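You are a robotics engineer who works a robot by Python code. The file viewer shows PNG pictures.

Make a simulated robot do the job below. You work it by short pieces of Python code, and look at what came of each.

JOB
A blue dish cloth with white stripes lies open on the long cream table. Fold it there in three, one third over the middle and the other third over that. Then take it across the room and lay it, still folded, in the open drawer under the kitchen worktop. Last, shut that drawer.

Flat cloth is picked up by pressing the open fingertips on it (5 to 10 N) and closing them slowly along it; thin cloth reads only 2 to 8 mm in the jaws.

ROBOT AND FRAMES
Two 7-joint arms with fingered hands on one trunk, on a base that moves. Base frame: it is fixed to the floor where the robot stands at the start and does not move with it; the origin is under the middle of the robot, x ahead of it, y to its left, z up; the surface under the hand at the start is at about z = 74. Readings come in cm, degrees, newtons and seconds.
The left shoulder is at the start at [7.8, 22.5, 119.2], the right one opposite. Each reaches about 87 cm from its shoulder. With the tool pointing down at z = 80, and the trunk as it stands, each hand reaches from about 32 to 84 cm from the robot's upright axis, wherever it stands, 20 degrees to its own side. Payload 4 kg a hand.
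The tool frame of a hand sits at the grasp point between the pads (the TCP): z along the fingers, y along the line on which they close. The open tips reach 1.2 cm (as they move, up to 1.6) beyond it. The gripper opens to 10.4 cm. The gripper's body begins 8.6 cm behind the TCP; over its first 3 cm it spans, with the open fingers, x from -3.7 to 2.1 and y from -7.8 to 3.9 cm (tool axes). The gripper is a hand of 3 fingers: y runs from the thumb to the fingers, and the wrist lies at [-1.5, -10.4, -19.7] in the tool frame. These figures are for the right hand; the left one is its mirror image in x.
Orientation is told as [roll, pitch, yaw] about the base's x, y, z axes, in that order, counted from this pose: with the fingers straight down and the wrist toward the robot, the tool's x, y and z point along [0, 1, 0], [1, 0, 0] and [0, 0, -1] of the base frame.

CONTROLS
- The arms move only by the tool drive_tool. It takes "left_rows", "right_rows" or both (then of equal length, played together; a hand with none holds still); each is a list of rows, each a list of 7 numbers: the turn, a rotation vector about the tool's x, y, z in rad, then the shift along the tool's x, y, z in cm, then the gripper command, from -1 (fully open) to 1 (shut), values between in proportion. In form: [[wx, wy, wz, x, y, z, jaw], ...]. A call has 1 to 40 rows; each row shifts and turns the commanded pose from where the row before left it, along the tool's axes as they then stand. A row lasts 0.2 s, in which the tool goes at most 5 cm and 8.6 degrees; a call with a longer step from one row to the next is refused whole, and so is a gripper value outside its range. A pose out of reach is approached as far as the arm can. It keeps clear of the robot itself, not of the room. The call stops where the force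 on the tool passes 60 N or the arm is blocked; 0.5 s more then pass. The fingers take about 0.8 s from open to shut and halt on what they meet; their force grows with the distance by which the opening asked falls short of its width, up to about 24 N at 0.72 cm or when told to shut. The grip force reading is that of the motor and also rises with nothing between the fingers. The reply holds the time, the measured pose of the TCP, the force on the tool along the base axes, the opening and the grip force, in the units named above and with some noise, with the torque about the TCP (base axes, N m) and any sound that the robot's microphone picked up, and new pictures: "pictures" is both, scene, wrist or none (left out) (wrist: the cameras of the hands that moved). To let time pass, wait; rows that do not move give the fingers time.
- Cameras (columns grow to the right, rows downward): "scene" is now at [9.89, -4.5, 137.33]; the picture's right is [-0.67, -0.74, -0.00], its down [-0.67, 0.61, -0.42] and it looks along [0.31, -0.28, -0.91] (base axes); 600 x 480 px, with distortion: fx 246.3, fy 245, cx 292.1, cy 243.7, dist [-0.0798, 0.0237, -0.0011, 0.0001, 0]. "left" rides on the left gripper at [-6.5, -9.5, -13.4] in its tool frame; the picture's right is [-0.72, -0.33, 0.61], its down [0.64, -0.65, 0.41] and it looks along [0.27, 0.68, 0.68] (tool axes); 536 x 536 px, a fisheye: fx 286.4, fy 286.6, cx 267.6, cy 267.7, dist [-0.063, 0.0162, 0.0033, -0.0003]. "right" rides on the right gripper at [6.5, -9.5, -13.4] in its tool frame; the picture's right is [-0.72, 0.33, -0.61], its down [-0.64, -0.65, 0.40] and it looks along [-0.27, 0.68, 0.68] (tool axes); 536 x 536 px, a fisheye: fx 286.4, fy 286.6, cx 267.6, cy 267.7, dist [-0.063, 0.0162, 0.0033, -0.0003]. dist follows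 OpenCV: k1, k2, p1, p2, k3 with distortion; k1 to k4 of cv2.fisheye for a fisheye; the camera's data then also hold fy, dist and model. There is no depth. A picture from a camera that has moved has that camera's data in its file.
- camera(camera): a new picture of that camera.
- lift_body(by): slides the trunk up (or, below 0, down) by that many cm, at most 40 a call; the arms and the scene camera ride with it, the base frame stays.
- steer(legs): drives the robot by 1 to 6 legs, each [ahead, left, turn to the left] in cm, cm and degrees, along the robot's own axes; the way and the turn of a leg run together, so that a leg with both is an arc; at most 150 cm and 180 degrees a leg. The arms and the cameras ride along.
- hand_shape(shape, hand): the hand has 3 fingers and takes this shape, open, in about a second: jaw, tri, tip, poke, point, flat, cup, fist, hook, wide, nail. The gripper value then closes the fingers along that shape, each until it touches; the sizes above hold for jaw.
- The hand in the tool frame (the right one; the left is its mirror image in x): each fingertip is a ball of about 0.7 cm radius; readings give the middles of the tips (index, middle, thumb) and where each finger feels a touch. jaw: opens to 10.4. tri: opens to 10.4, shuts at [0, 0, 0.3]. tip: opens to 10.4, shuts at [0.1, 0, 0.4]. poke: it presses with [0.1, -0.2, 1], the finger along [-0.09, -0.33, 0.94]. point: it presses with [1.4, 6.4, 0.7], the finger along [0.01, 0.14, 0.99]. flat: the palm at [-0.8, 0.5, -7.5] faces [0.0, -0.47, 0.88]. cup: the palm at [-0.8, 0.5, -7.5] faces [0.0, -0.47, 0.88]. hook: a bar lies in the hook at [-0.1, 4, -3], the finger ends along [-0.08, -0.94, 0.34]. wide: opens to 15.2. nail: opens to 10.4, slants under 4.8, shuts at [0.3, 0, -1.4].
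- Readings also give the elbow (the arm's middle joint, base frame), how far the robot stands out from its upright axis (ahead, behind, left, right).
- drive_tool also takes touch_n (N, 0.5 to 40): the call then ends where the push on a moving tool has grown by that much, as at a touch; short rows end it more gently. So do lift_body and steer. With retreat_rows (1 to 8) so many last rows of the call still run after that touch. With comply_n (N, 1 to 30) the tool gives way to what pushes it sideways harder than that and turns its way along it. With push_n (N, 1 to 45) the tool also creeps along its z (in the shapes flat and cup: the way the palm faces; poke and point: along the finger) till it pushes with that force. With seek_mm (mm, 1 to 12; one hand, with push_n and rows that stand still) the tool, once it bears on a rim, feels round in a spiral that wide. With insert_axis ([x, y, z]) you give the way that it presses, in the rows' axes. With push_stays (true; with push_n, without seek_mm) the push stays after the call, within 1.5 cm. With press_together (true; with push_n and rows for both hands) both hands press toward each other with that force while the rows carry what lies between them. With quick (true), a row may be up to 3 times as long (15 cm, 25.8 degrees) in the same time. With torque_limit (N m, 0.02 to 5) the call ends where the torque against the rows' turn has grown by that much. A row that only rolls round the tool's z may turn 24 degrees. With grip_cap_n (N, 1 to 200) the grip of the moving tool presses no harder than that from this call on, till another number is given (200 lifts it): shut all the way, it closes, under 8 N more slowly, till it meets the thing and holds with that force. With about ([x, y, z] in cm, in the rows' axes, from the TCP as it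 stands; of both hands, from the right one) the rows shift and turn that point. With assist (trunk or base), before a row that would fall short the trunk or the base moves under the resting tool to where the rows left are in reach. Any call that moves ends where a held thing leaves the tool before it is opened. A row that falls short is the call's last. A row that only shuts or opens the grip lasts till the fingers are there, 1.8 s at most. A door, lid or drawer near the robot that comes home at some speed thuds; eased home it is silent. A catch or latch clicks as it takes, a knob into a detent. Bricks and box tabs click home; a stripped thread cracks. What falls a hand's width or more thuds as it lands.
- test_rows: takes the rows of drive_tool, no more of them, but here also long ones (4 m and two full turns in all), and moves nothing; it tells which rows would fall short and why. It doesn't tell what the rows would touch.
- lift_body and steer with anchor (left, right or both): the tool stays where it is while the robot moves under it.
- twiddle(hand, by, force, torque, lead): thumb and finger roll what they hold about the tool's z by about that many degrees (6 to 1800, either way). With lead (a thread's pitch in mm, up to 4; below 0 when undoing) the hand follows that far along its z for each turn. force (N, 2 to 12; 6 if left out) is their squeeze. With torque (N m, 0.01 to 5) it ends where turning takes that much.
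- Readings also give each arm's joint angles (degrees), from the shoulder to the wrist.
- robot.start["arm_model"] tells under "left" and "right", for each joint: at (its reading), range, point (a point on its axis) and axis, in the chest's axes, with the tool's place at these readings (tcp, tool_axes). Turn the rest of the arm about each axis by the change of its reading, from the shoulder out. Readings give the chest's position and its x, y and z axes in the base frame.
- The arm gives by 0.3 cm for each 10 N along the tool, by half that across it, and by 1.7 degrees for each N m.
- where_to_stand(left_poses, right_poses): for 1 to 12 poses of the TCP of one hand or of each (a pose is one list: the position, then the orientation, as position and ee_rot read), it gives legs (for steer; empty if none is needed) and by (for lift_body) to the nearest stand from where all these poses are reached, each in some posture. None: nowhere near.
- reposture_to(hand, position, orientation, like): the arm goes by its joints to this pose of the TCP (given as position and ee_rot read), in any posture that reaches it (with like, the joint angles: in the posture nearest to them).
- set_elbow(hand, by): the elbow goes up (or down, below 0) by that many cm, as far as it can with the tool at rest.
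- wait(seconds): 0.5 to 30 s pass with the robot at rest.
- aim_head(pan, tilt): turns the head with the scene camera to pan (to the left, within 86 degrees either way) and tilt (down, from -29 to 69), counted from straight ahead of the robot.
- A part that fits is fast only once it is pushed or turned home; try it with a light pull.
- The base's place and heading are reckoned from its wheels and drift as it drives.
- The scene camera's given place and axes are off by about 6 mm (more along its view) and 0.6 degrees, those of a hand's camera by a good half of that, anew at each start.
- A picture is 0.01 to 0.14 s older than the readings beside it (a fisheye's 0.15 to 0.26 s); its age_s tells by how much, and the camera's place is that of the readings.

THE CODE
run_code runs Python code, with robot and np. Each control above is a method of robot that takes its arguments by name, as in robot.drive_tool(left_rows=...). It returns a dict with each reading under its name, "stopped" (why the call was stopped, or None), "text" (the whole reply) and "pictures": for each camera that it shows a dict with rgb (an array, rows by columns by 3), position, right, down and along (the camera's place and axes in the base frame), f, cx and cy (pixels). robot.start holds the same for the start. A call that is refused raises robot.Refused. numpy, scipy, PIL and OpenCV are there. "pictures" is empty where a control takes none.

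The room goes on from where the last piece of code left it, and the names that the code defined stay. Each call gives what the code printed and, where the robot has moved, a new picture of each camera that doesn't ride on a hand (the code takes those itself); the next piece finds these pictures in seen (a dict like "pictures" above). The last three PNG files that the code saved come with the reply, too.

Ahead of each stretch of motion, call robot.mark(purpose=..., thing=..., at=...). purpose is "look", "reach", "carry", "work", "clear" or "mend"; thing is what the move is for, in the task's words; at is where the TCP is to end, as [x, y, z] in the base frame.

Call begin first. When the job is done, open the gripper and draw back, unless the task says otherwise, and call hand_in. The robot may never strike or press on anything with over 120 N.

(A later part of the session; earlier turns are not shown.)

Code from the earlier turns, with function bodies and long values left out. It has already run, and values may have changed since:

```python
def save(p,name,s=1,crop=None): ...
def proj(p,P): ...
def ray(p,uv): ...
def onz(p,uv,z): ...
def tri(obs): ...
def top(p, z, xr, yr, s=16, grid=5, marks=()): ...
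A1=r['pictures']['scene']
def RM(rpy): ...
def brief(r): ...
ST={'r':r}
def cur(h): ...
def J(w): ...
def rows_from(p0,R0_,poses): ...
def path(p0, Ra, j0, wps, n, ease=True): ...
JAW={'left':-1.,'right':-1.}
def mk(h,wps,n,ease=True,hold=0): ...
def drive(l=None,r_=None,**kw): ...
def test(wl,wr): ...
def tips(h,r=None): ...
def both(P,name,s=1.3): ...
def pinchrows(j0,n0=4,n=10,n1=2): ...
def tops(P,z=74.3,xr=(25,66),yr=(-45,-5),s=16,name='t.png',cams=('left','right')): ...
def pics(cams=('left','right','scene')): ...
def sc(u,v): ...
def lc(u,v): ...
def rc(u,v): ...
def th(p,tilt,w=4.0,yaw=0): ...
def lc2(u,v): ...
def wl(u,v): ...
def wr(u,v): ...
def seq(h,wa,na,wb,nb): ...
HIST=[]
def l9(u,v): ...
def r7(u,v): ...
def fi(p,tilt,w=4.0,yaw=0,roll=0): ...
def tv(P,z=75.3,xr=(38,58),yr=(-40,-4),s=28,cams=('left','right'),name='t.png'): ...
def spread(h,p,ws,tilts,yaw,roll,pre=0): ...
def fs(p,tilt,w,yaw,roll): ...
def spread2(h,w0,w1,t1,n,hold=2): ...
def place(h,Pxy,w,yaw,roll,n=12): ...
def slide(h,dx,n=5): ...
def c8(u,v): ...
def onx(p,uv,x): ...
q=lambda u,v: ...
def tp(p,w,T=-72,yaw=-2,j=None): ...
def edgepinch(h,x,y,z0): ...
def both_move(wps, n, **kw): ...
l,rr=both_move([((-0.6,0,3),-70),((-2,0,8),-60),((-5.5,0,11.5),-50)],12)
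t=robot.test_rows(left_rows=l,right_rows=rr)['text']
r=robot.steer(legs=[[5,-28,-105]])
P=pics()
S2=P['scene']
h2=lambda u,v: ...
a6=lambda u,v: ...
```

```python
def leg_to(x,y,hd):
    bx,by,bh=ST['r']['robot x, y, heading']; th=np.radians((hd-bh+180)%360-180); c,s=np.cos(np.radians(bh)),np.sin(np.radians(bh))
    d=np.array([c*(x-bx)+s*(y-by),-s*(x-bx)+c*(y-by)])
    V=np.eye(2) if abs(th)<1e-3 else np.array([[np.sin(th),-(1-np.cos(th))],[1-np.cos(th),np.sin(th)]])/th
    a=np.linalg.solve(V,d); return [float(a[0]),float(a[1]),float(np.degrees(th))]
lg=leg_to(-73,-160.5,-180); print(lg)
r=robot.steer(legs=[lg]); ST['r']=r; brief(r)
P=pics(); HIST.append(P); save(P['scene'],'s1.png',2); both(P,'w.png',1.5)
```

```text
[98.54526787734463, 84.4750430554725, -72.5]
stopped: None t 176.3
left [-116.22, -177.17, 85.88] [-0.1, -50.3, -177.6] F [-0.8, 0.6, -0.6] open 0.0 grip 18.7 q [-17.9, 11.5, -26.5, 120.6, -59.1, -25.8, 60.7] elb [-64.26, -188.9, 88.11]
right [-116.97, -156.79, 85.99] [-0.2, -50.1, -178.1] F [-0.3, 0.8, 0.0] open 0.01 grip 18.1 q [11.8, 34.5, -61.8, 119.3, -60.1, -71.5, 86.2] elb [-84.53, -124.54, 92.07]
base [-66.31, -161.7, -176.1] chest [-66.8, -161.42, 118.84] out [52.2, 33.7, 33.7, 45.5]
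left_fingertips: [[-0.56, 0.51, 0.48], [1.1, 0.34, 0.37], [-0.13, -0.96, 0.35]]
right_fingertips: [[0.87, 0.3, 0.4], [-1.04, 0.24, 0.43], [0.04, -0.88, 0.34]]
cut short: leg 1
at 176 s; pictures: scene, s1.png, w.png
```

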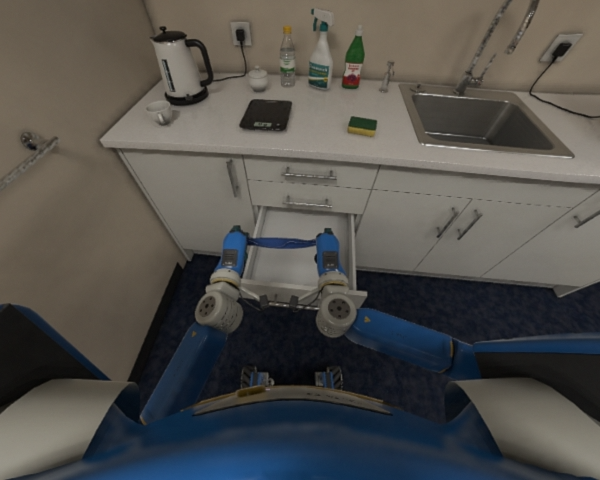

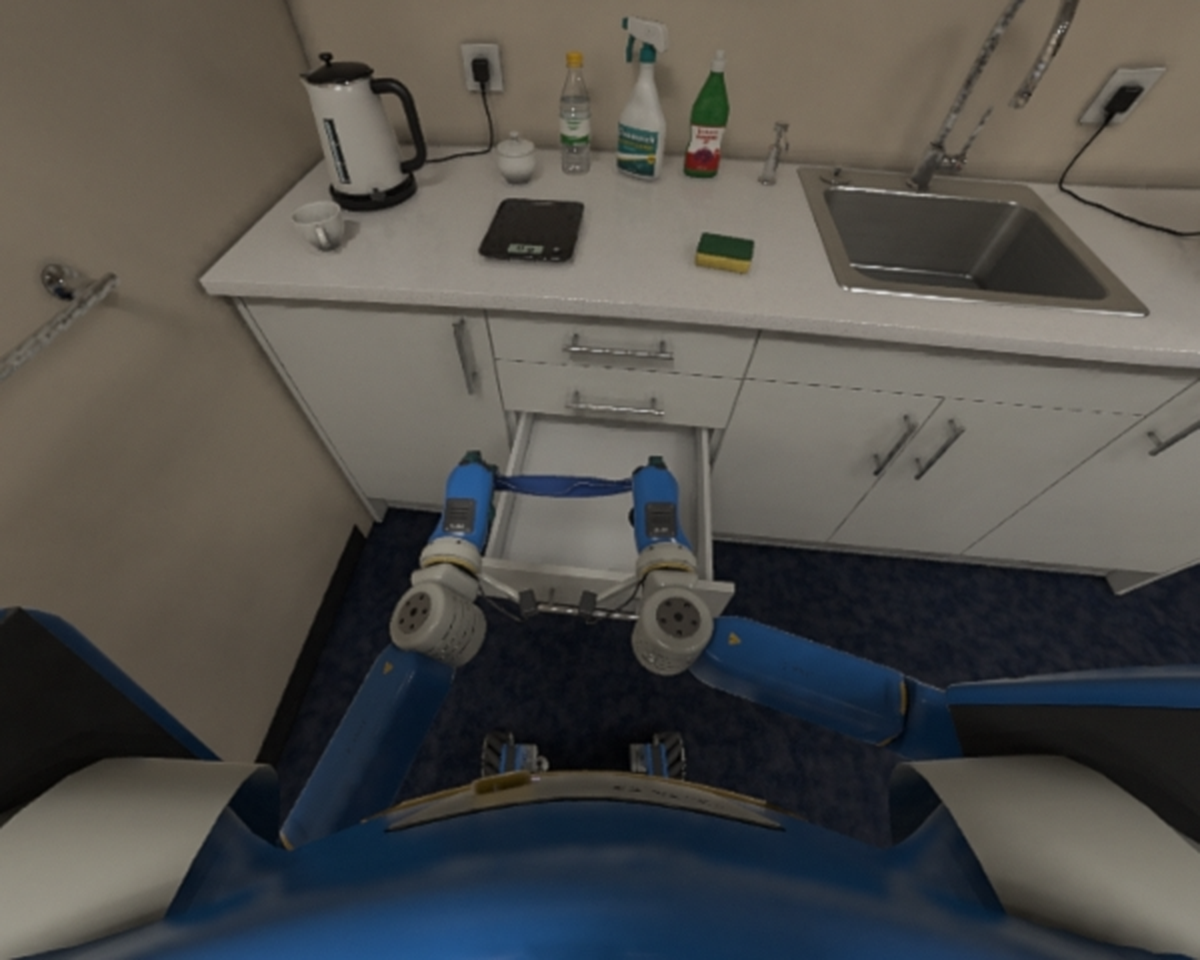

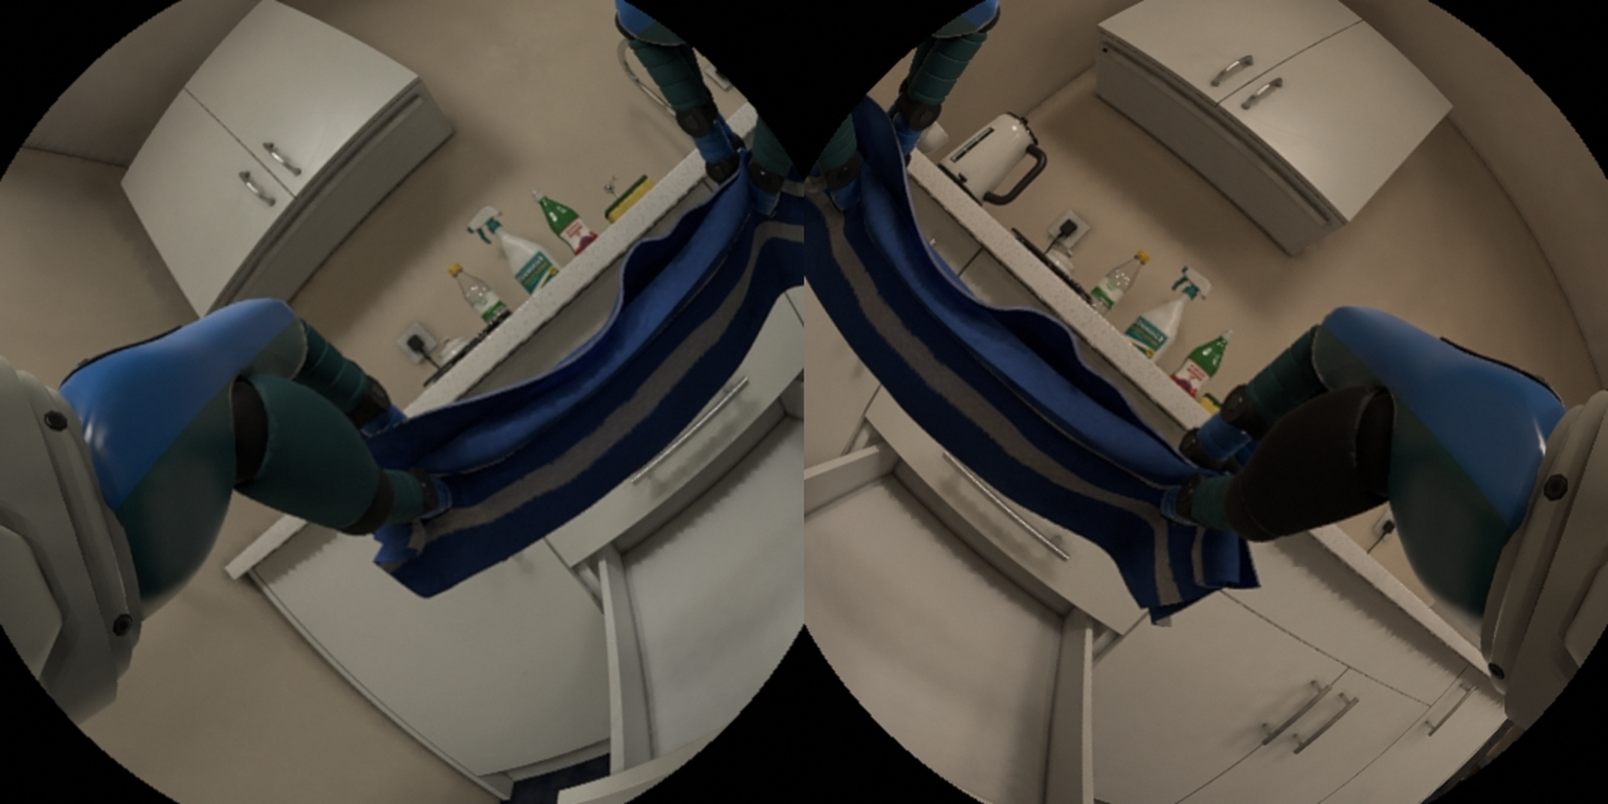

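```python
save(P['scene'],'c3.png',7,(225,150,385,320)); save(P['left'],'c1.png',5,(330,230,536,536)); save(P['right'],'c2.png',4.5,(0,230,260,536))
```

```text
at 176 s; pictures: c3.png, c1.png, c2.png
```

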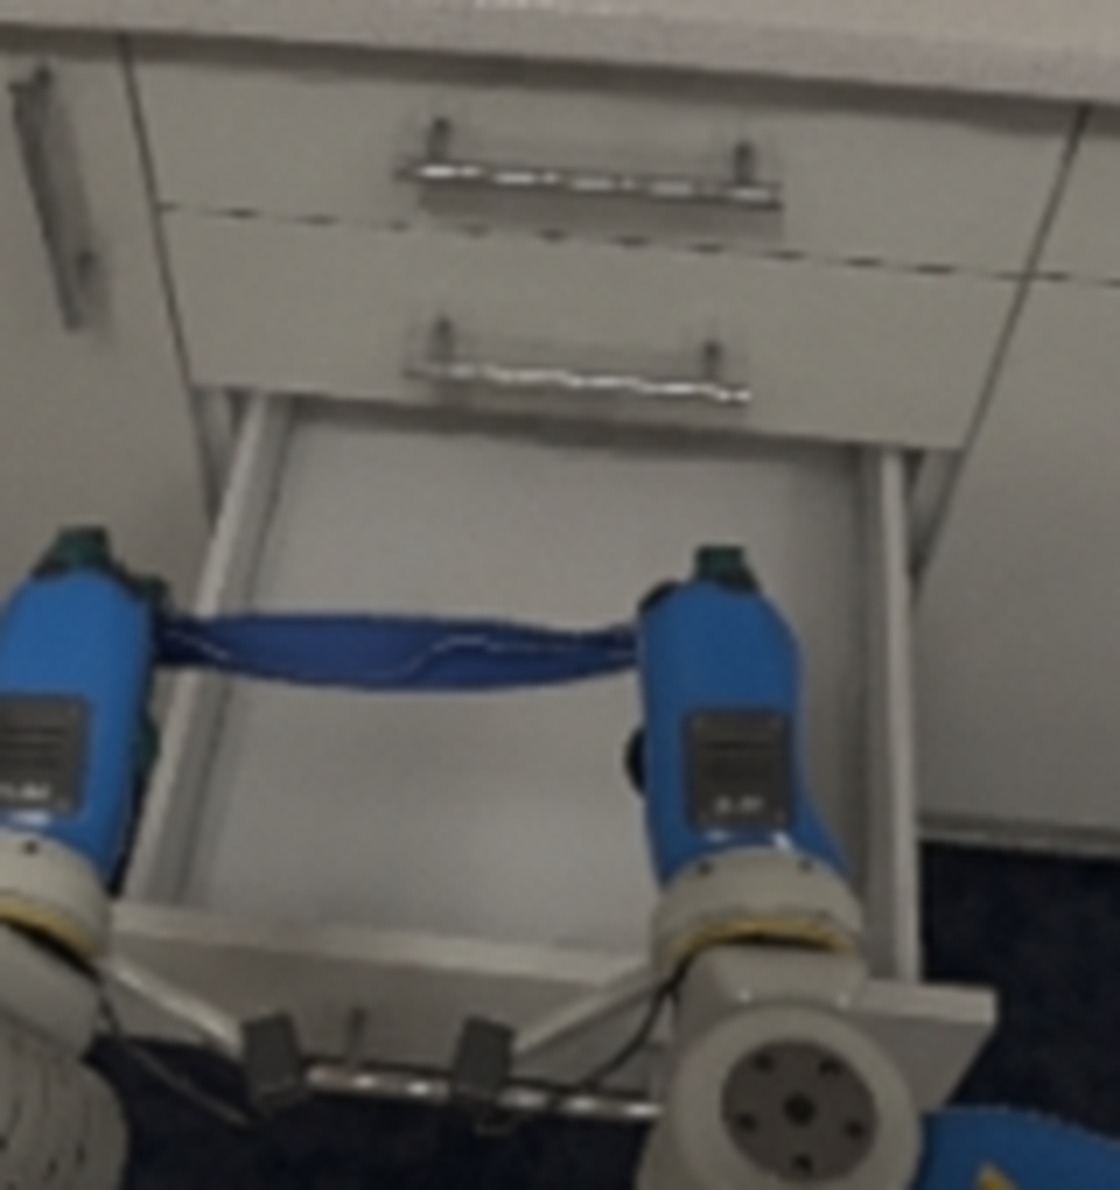

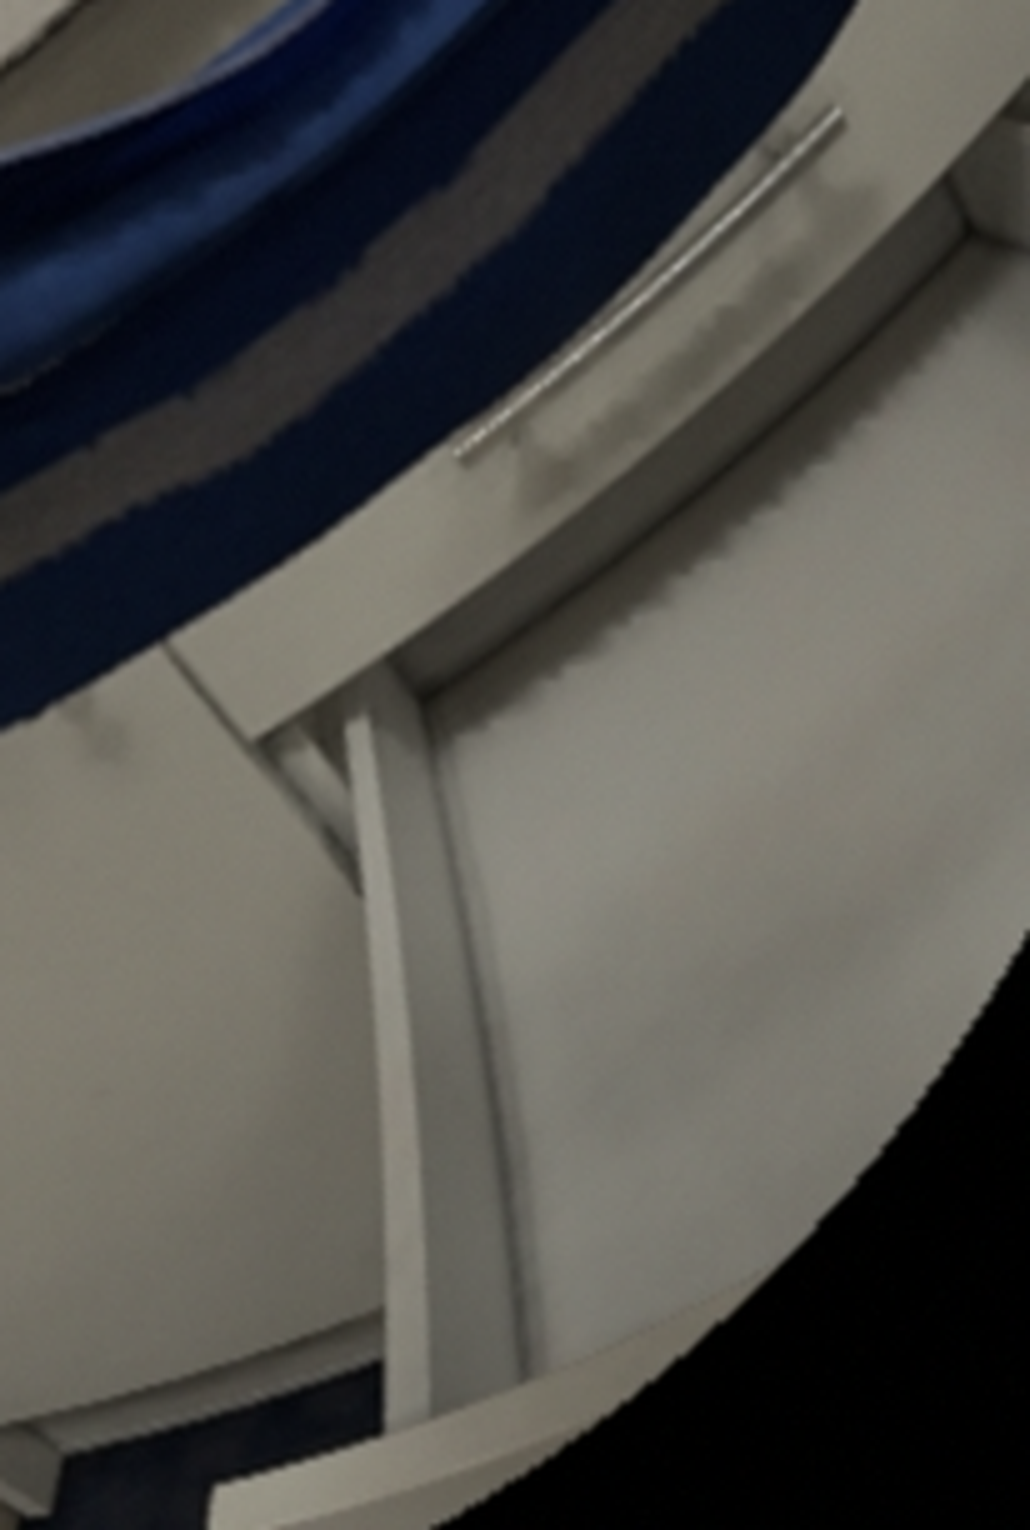

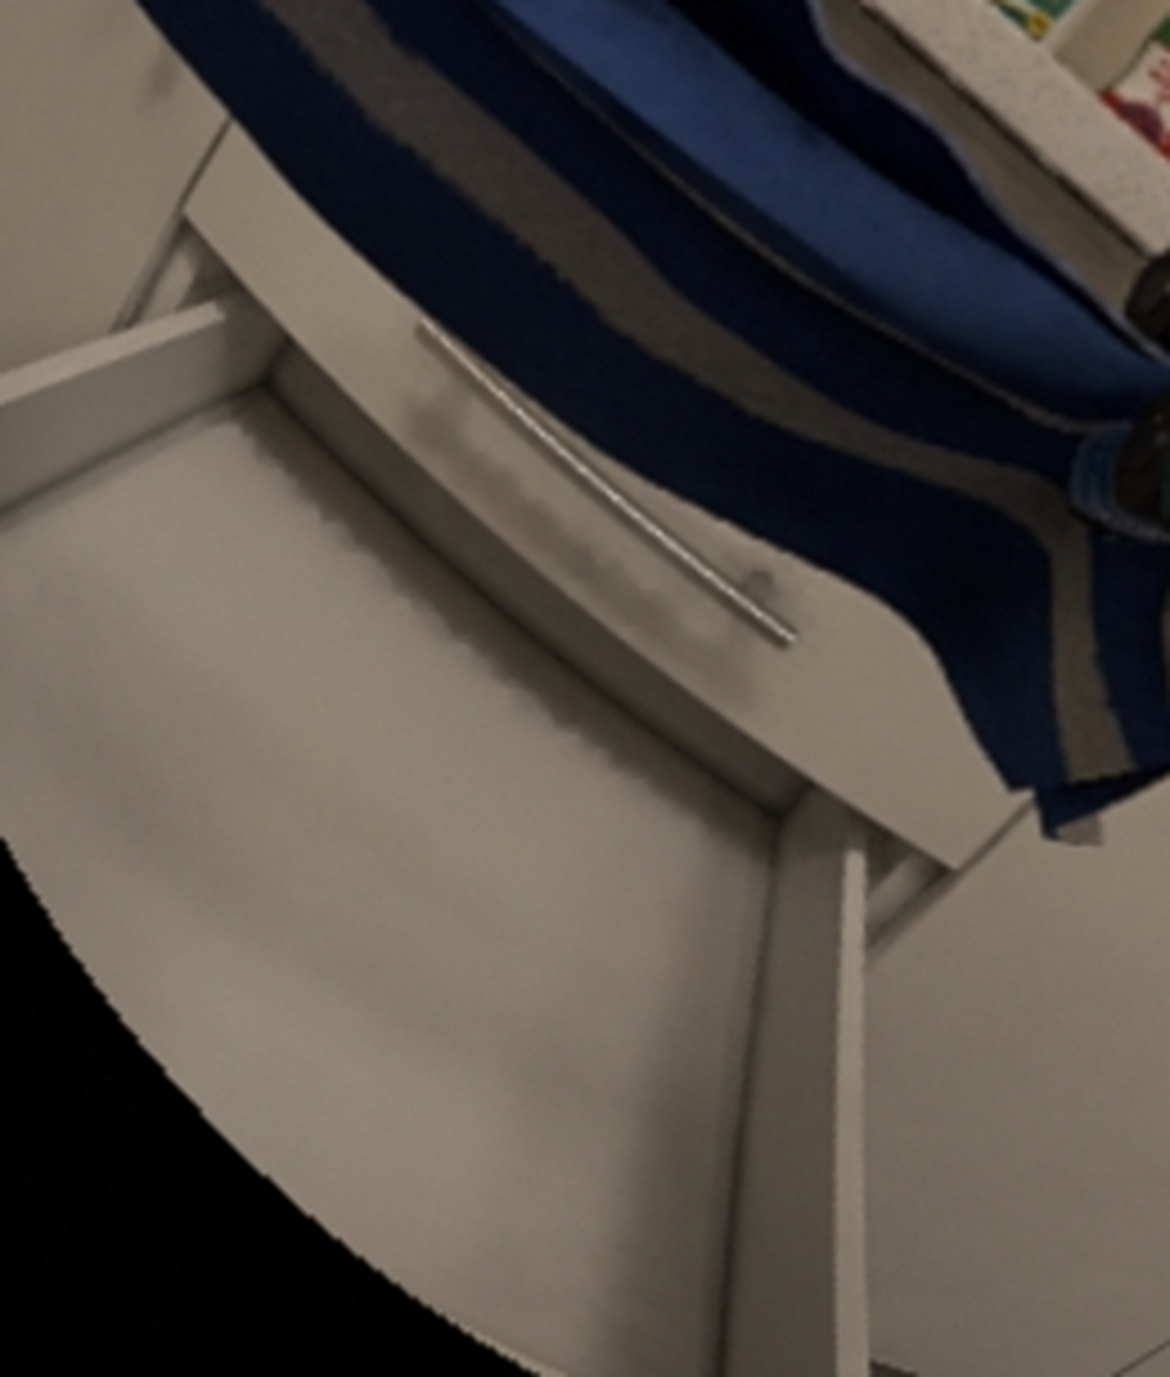

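```python
s7=lambda u,v:(225+u/7-.5,150+v/7-.5); l5=lambda u,v:(330+u/5-.5,230+v/5-.5); r45=lambda u,v:(u/4.5-.5,230+v/4.5-.5)
S,Lc,Rc=P['scene'],P['left'],P['right']
print('2nd front BL',tri([(S,s7(191,386)),(Lc,l5(256,740)),(Rc,r45(184,213))]))
print('2nd front BR',tri([(S,s7(964,449)),(Rc,r45(957,869))]))
print('handle L',tri([(S,s7(407,370)),(Lc,l5(457,458)),(Rc,r45(421,326))]))
print('handle R',tri([(S,s7(750,396)),(Lc,l5(840,113)),(Rc,r45(795,640))]))
print('floor back L',tri([(Lc,l5(424,700)),(Rc,r45(268,380))]))
print('floor back R',tri([(Lc,l5(970,228)),(Rc,r45(778,820))]))
def line_fit(obsA,obsB):
    # 3D line as the meeting of two viewing planes
    def plane(p,uvs):
        o=ray(p,uvs[0])[0]; D=np.array([ray(p,u)[1] for u in uvs]); n=np.linalg.svd(D)[2][-1]; return n,n@o
    n1,d1=plane(*obsA); n2,d2=plane(*obsB); dirv=np.cross(n1,n2); ang=np.degrees(np.arcsin(np.linalg.norm(dirv))); dirv/=np.linalg.norm(dirv)
    return n1,d1,n2,d2,dirv,ang
def at(lf,ax,v):
    e=np.zeros(3);e[ax]=1; return np.linalg.solve(np.array([lf[0],lf[2],e]),[lf[1],lf[3],v]).round(1)
lf=line_fit((S,[s7(290,420),s7(255,570),s7(180,895)]),(Lc,[l5(430,750),l5(480,1020),l5(527,1370)])); print('floor left edge',at(lf,0,-145),at(lf,0,-120),lf[5])
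lf=line_fit((S,[s7(860,460),s7(862,700),s7(864,900)]),(Rc,[r45(773,870),r45(745,1100),r45(722,1370)])); print('floor right edge',at(lf,0,-145),at(lf,0,-120),lf[5])
lf=line_fit((S,[s7(270,400),s7(215,610),s7(150,890)]),(Lc,[l5(368,715),l5(405,1000),l5(430,1410)])); print('side L top inner',at(lf,0,-145),at(lf,0,-120),lf[5])
lf=line_fit((S,[s7(882,455),s7(892,720),s7(898,975)]),(Rc,[r45(846,850),r45(836,1100),r45(838,1370)])); print('side R top inner',at(lf,0,-145),at(lf,0,-120),lf[5])
for z in (56,57,58,59,60):
    print(z,[onz(S,s7(*q),z).round(1) for q in ((115,903),(996,991),(996,1022))],[onz(Lc,l5(*q),z).round(1) for q in ((214,1486),(520,1380))])
```

```text
2nd front BL (array([-154.94740161, -185.16665698,   58.85326108]), [0.28, 0.7, 0.52])
2nd front BR (array([-153.70920536, -136.35257872,   58.07262796]), [0.12, 0.12])
handle L (array([-150.34527781, -170.94150328,   65.88941684]), [0.17, 0.43, 0.46])
handle R (array([-149.42933598, -150.804604  ,   65.92769637]), [0.36, 0.56, 0.27])
floor back L (array([-157.24478653, -177.88797048,   54.18038653]), [0.07, 0.07])
floor back R (array([-156.57456117, -143.98719451,   53.27715509]), [0.07, 0.07])
floor left edge [-145.  -184.    38.6] [-120.  -184.6   40.8] 4.6916760330568135
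floor right edge [-145.  -141.5   47.7] [-120.  -143.2   49.2] 15.648912637108706
side L top inner [-145.  -182.8   51.1] [-120.  -183.4   52.8] 7.784217269901411
side R top inner [-145.  -141.4   55.2] [-120.  -142.6   55.8] 19.487287649992165
56 [array([-119.9, -184.2,   56. ]), array([-117.8, -137.7,   56. ]), array([-116. , -137.9,   56. ])] [array([-120.1, -188.1,   56. ]), array([-119.7, -179.7,   56. ])]
57 [array([-119.4, -183.9,   57. ]), array([-117.3, -138. ,   57. ]), array([-115.6, -138.2,   57. ])] [array([-119.5, -187.5,   57. ]), array([-119.1, -179.4,   57. ])]
58 [array([-118.9, -183.7,   58. ]), array([-116.8, -138.3,   58. ]), array([-115.1, -138.5,   58. ])] [array([-118.8, -186.9,   58. ]), array([-118.5, -179.1,   58. ])]
59 [array([-118.4, -183.4,   59. ]), array([-116.4, -138.6,   59. ]), array([-114.7, -138.8,   59. ])] [array([-118.2, -186.4,   59. ]), array([-117.8, -178.8,   59. ])]
60 [array([-117.9, -183.2,   60. ]), array([-115.9, -138.9,   60. ]), array([-114.2, -139.1,   60. ])] [array([-117.5, -185.8,   60. ]), array([-117.2, -178.4,   60. ])]
at 176 s; pictures: none, as the robot has not moved
```

```python
robot.mark(purpose="carry",thing="folded dish cloth, into the open drawer",at=[-135,-172,50])
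lg=leg_to(-80,-163,178.5); print(lg)
r=robot.steer(legs=[lg]); ST['r']=r; brief(r)
Pa=pics()
r=robot.lift_body(by=-19); ST['r']=r; brief(r)
P=pics(); HIST.append(P); save(P['scene'],'s1.png',2); both(P,'w.png',1.5); save(Pa['scene'],'s0.png',2)
```

```text
[13.71929979117154, 1.013388183939724, -5.399999999999977]
stopped: None t 178.2
left [-131.42, -173.72, 85.86] [0.0, -50.2, 176.9] F [0.1, 0.4, -0.6] open 0.0 grip 17.9 q [-17.9, 11.5, -26.5, 120.6, -59.1, -25.8, 60.7] elb [-80.57, -190.04, 88.19]
right [-130.08, -153.34, 85.96] [-0.3, -50.0, 176.2] F [0.0, 0.6, 0.6] open 0.01 grip 18.2 q [11.8, 34.5, -61.8, 119.3, -60.1, -71.5, 86.2] elb [-94.75, -124.21, 92.08]
base [-80.51, -162.72, 178.2] chest [-80.79, -162.78, 118.9] out [52.3, 34.7, 33.8, 45.5]
left_fingertips: [[-0.56, 0.51, 0.48], [1.1, 0.34, 0.37], [-0.13, -0.96, 0.35]]
right_fingertips: [[0.87, 0.3, 0.4], [-1.04, 0.24, 0.43], [0.04, -0.88, 0.34]]
stopped: None t 181.3
left [-131.22, -173.61, 67.03] [0.0, -50.3, 176.9] F [-0.7, 1.4, 0.4] open 0.0 grip 17.5 q [-17.8, 11.6, -26.5, 120.7, -59.0, -25.8, 60.6] elb [-80.6, -190.36, 69.26]
right [-130.09, -153.22, 66.99] [-0.3, -50.0, 176.2] F [-0.1, -0.3, -0.4] open 0.01 grip 17.6 q [11.9, 34.7, -61.8, 119.3, -60.0, -71.6, 86.3] elb [-94.64, -124.2, 73.24]
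base [-80.5, -162.73, 178.2] chest [-80.64, -162.99, 99.91] out [52.2, 34.7, 33.8, 45.5]
left_fingertips: [[-0.56, 0.51, 0.48], [1.1, 0.34, 0.37], [-0.13, -0.96, 0.35]]
right_fingertips: [[0.87, 0.3, 0.4], [-1.04, 0.24, 0.43], [0.04, -0.88, 0.34]]
at 181 s; pictures: scene, s1.png, w.png, s0.png
```

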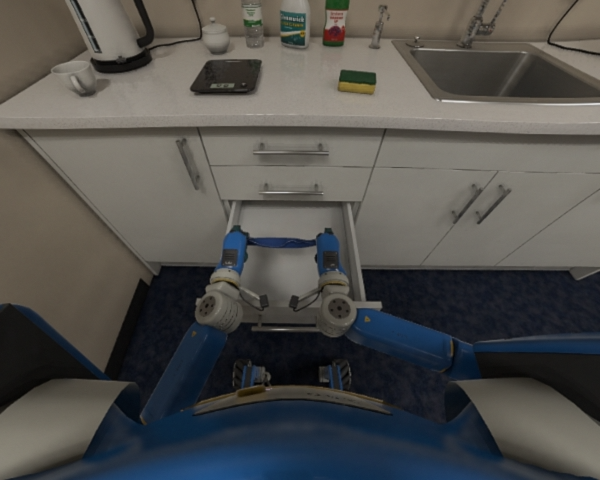

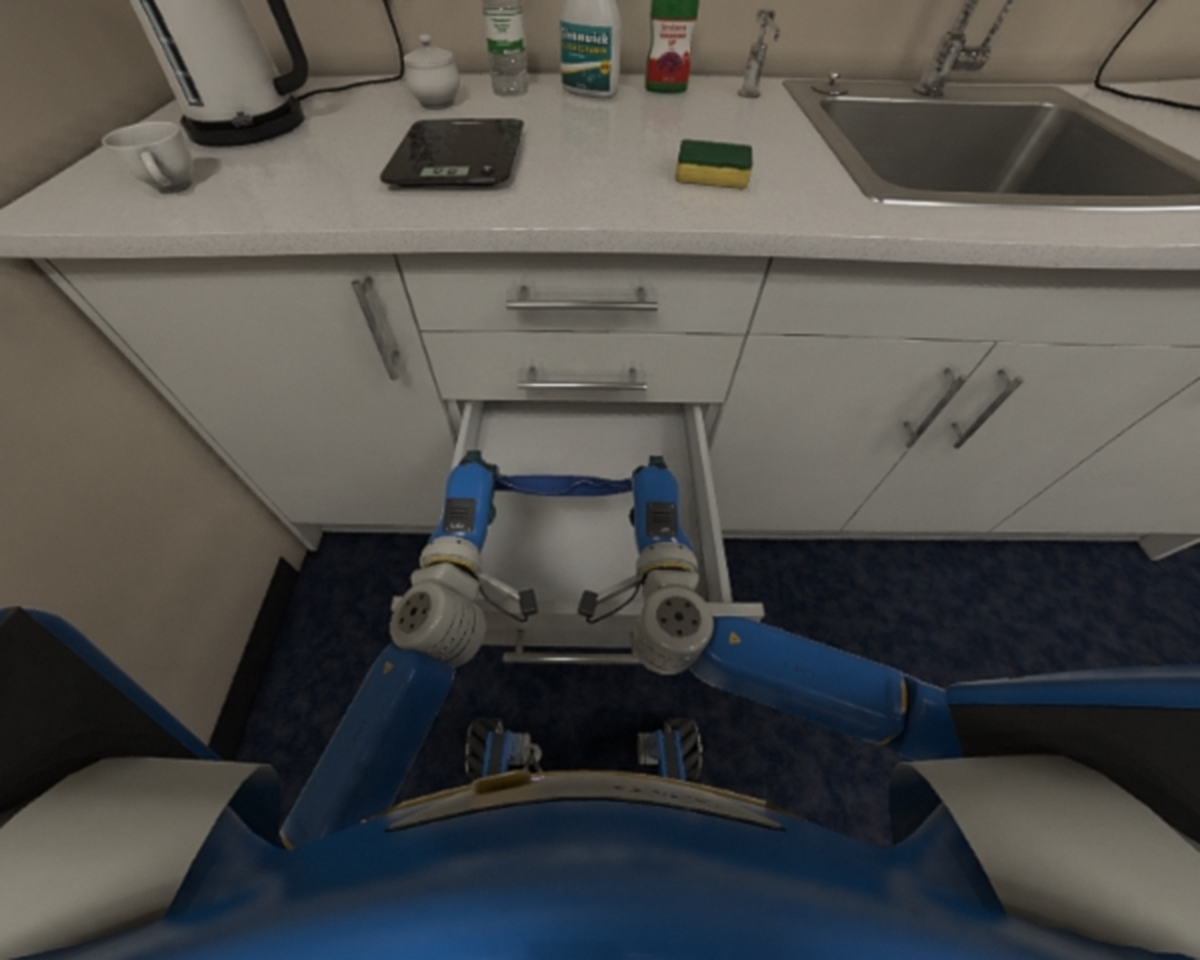

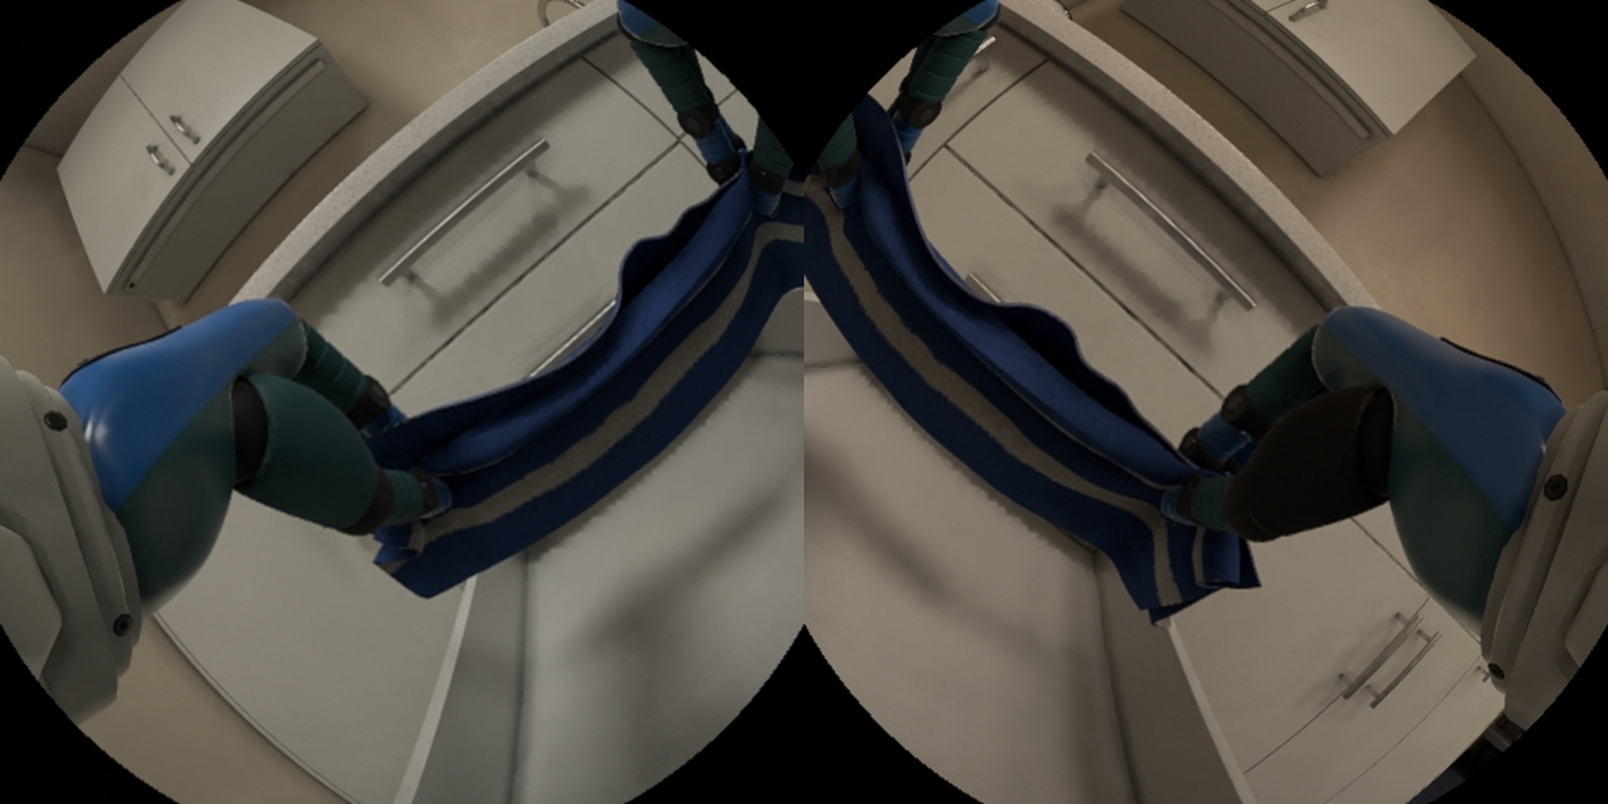

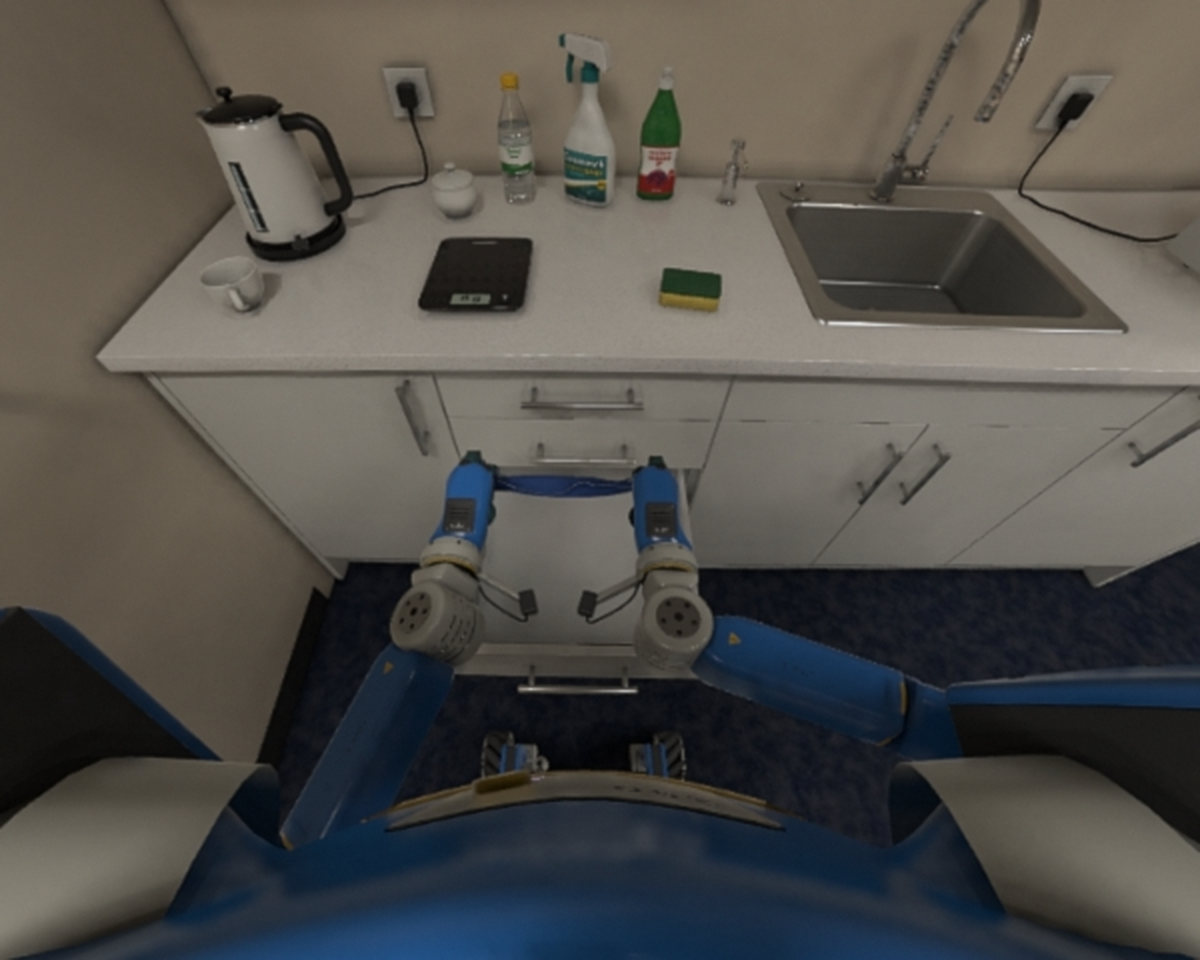

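```python
save(np.hstack([Pa['left']['rgb'][300:536,300:536],P['left']['rgb'][300:536,300:536]]),'c1.png',3.4)
save(np.hstack([Pa['right']['rgb'][280:536,30:290],P['right']['rgb'][280:536,30:290]]),'c2.png',3.1)
for n,a,b in (('own handle L',(518,690),(503,658)),('2nd handle L',(529,461),(518,386)),('2nd handle R',(637,462),(648,386)),('top handle L',(522,406),(507,305))):
    print(n,tri([(Pa['scene'],h2(*a)),(P['scene'],h2(*b))]))
```

```text
own handle L (array([-112.3065021 , -172.98227496,   52.25673571]), [0.07, 0.07])
2nd handle L (array([-150.38405488, -171.04190038,   66.06414751]), [0.01, 0.01])
2nd handle R (array([-148.80461579, -151.01224705,   66.94803096]), [0.02, 0.02])
top handle L (array([-150.22912492, -170.86846904,   80.77755953]), [0.04, 0.04])
at 181 s; pictures: c1.png, c2.png
```

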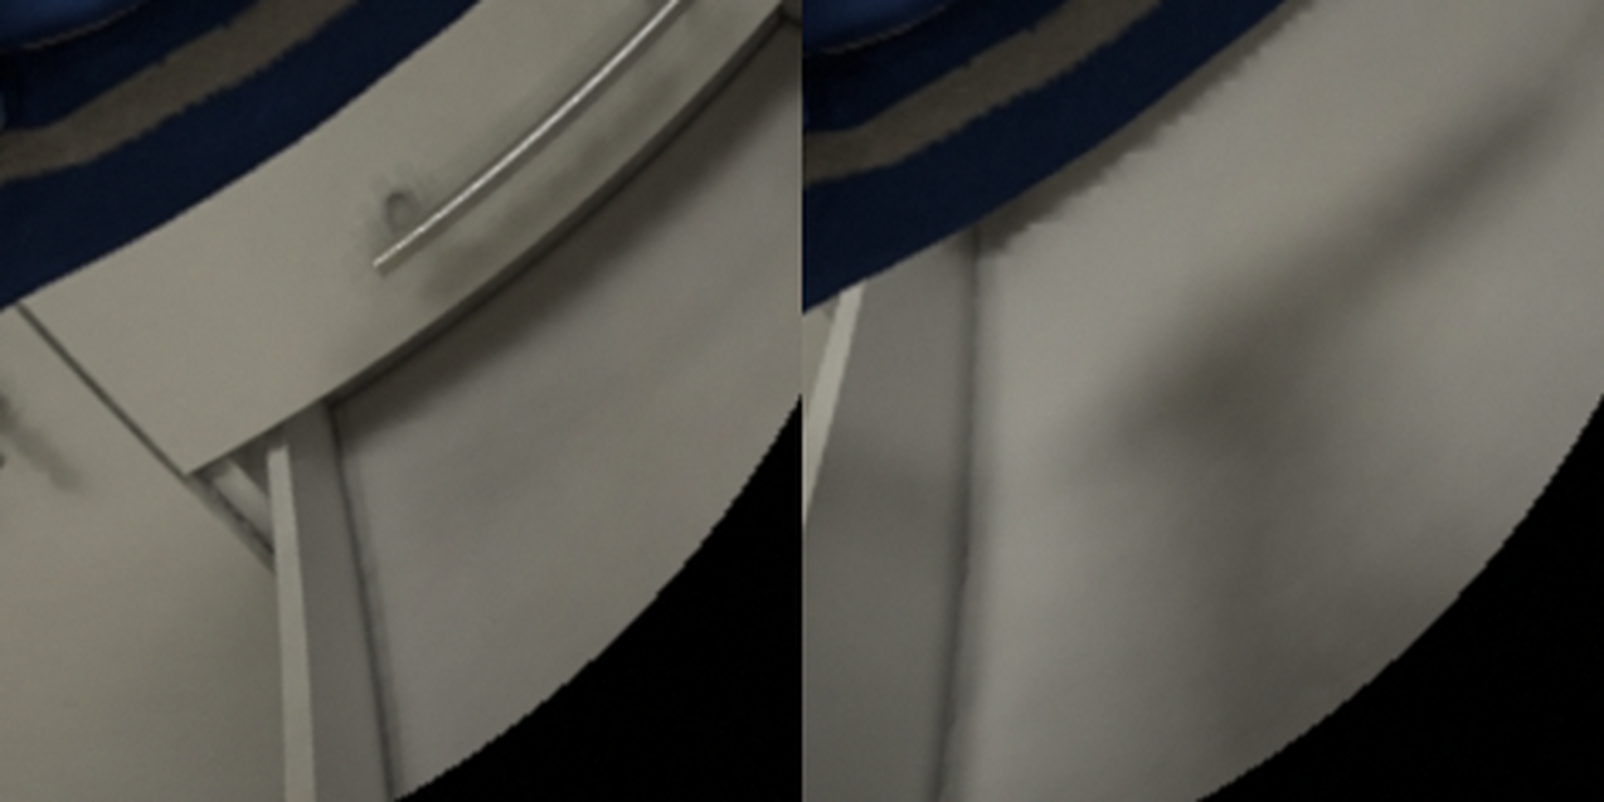

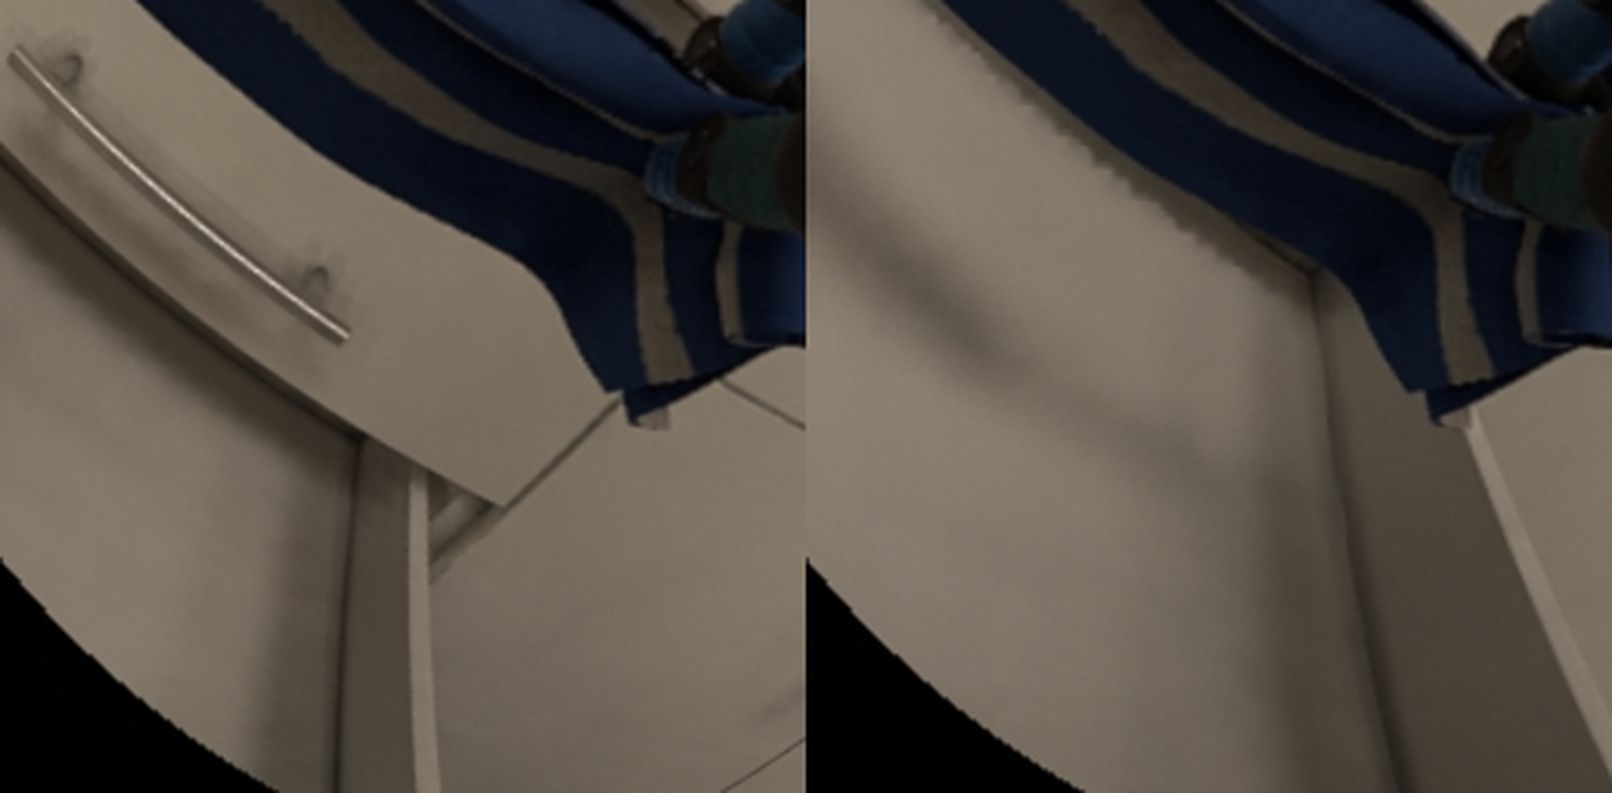

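```python
print(ST['r']['text'][:1500])
try:
    c = tri([(Pa['right'],(30+360/3.1,280+441/3.1)),(P['right'],(30+(1314-806)/3.1,280+275/3.1))])
    print('corner',c)
except Exception as e: print('err',e)
def cr(pts,o,s): return [(o[0]+u/s,o[1]+v/s) for u,v in pts]
try:
    lf=line_fit((Pa['right'],cr([(355,480),(343,640),(338,790)],(30,280),3.1)),(P['right'],cr([(1325-806,380),(1355-806,580),(1398-806,790)],(30,280),3.1)))
    print(lf, at(lf,0,-150), at(lf,0,-140))
    lf2=line_fit((Pa['left'],cr([(340,450),(365,620),(392,790)],(300,300),3.4)),(P['left'],cr([(974-802,260),(968-802,520),(942-802,790)],(300,300),3.4)))
    print(lf2, at(lf2,0,-150), at(lf2,0,-140))
except Exception as e: print('err',e)
Pn=pics()
both(Pn,'now.png',2)
save(Pn['scene'],'sc.png',2)
```

```text
t: 181.3
left_position: [-131.22, -173.61, 67.03]
left_ee_rot: [0.0, -50.3, 176.9]
left_force: [-0.7, 1.4, 0.4]
left_wrist_torque: [0.02, -0.02, 0.01]
left_opening: 0.0
left_grip_force: 17.5
left_shape: jaw
left_fingertips: [[-0.56, 0.51, 0.48], [1.1, 0.34, 0.37], [-0.13, -0.96, 0.35]]
left_joint angles: [-17.8, 11.6, -26.5, 120.7, -59.0, -25.8, 60.6]
left_elbow: [-80.6, -190.36, 69.26]
right_position: [-130.09, -153.22, 66.99]
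right_ee_rot: [-0.3, -50.0, 176.2]
right_force: [-0.1, -0.3, -0.4]
right_wrist_torque: [-0.01, 0.02, 0.01]
right_opening: 0.01
right_grip_force: 17.6
right_shape: jaw
right_fingertips: [[0.87, 0.3, 0.4], [-1.04, 0.24, 0.43], [0.04, -0.88, 0.34]]
right_joint angles: [11.9, 34.7, -61.8, 119.3, -60.0, -71.6, 86.3]
right_elbow: [-94.64, -124.2, 73.24]
trunk travel left (down, up): [-41.5, 52.5]
robot x, y, heading: [-80.5, -162.73, 178.2]
stands out: [52.2, 34.7, 33.8, 45.5]
chest position: [-80.64, -162.99, 99.91]
chest axes: [[-0.9995, 0.0324, -0.0011], [-0.0324, -0.9995, 0.0002], [-0.0011, 0.0003, 1.0]]
head pan, tilt: [0.0, 54.9]
corner (array([-166.20115466, -140.27263933,   47.79731579]), [0.02, 0.02])
(array([-0.03330075, -0.90528809, -0.42349089]), np.float64(112.34070580016493), array([-0.03853681, -0.75325055, -0.65660378]), np.float64(80.66423509280699), array([ 0.99916491, -0.0201175 , -0.03556347]), np.float64(16.000814637015)) [-150.  -140.8   47.4] [-140.  -141.    47.1]
(array([ 0.04911553,  0.93736167, -0.3448779 ]), np.float64(-193.1965588677883), array([-0.04244553, -0.81737109,  0.5745458 ]), np.float64(181.52840053482993), array([ 0.99860212, -0.05283802, -0.00139602]), np.float64(14.893506911640086)) [-150.  -180.6   47.9] [-140.  -181.1   47.9]
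at 181 s; pictures: sc.png
```

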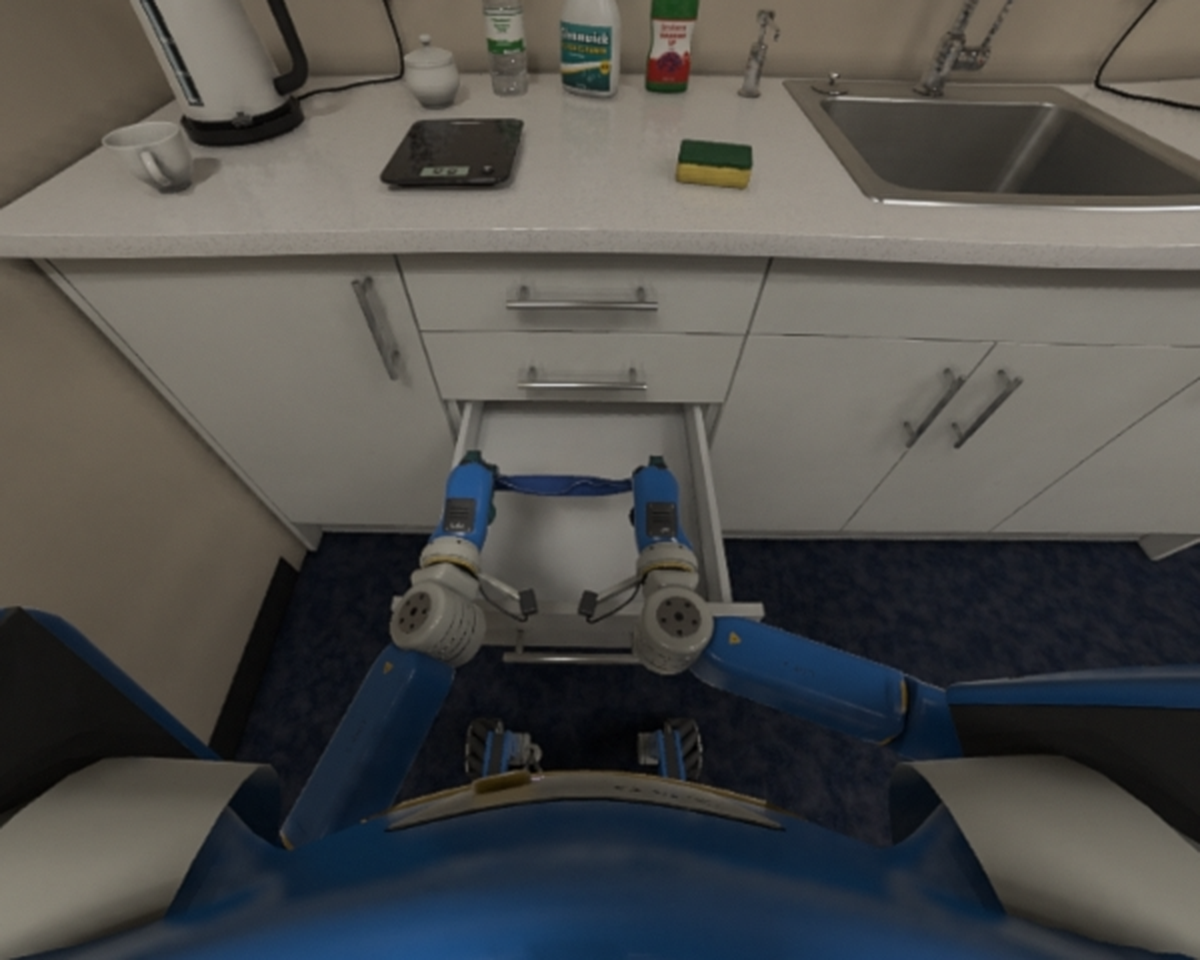

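```python
save(Pn['left'],'l.png',2); save(Pn['right'],'r.png',2)
```

```text
at 181 s; pictures: l.png, r.png
```

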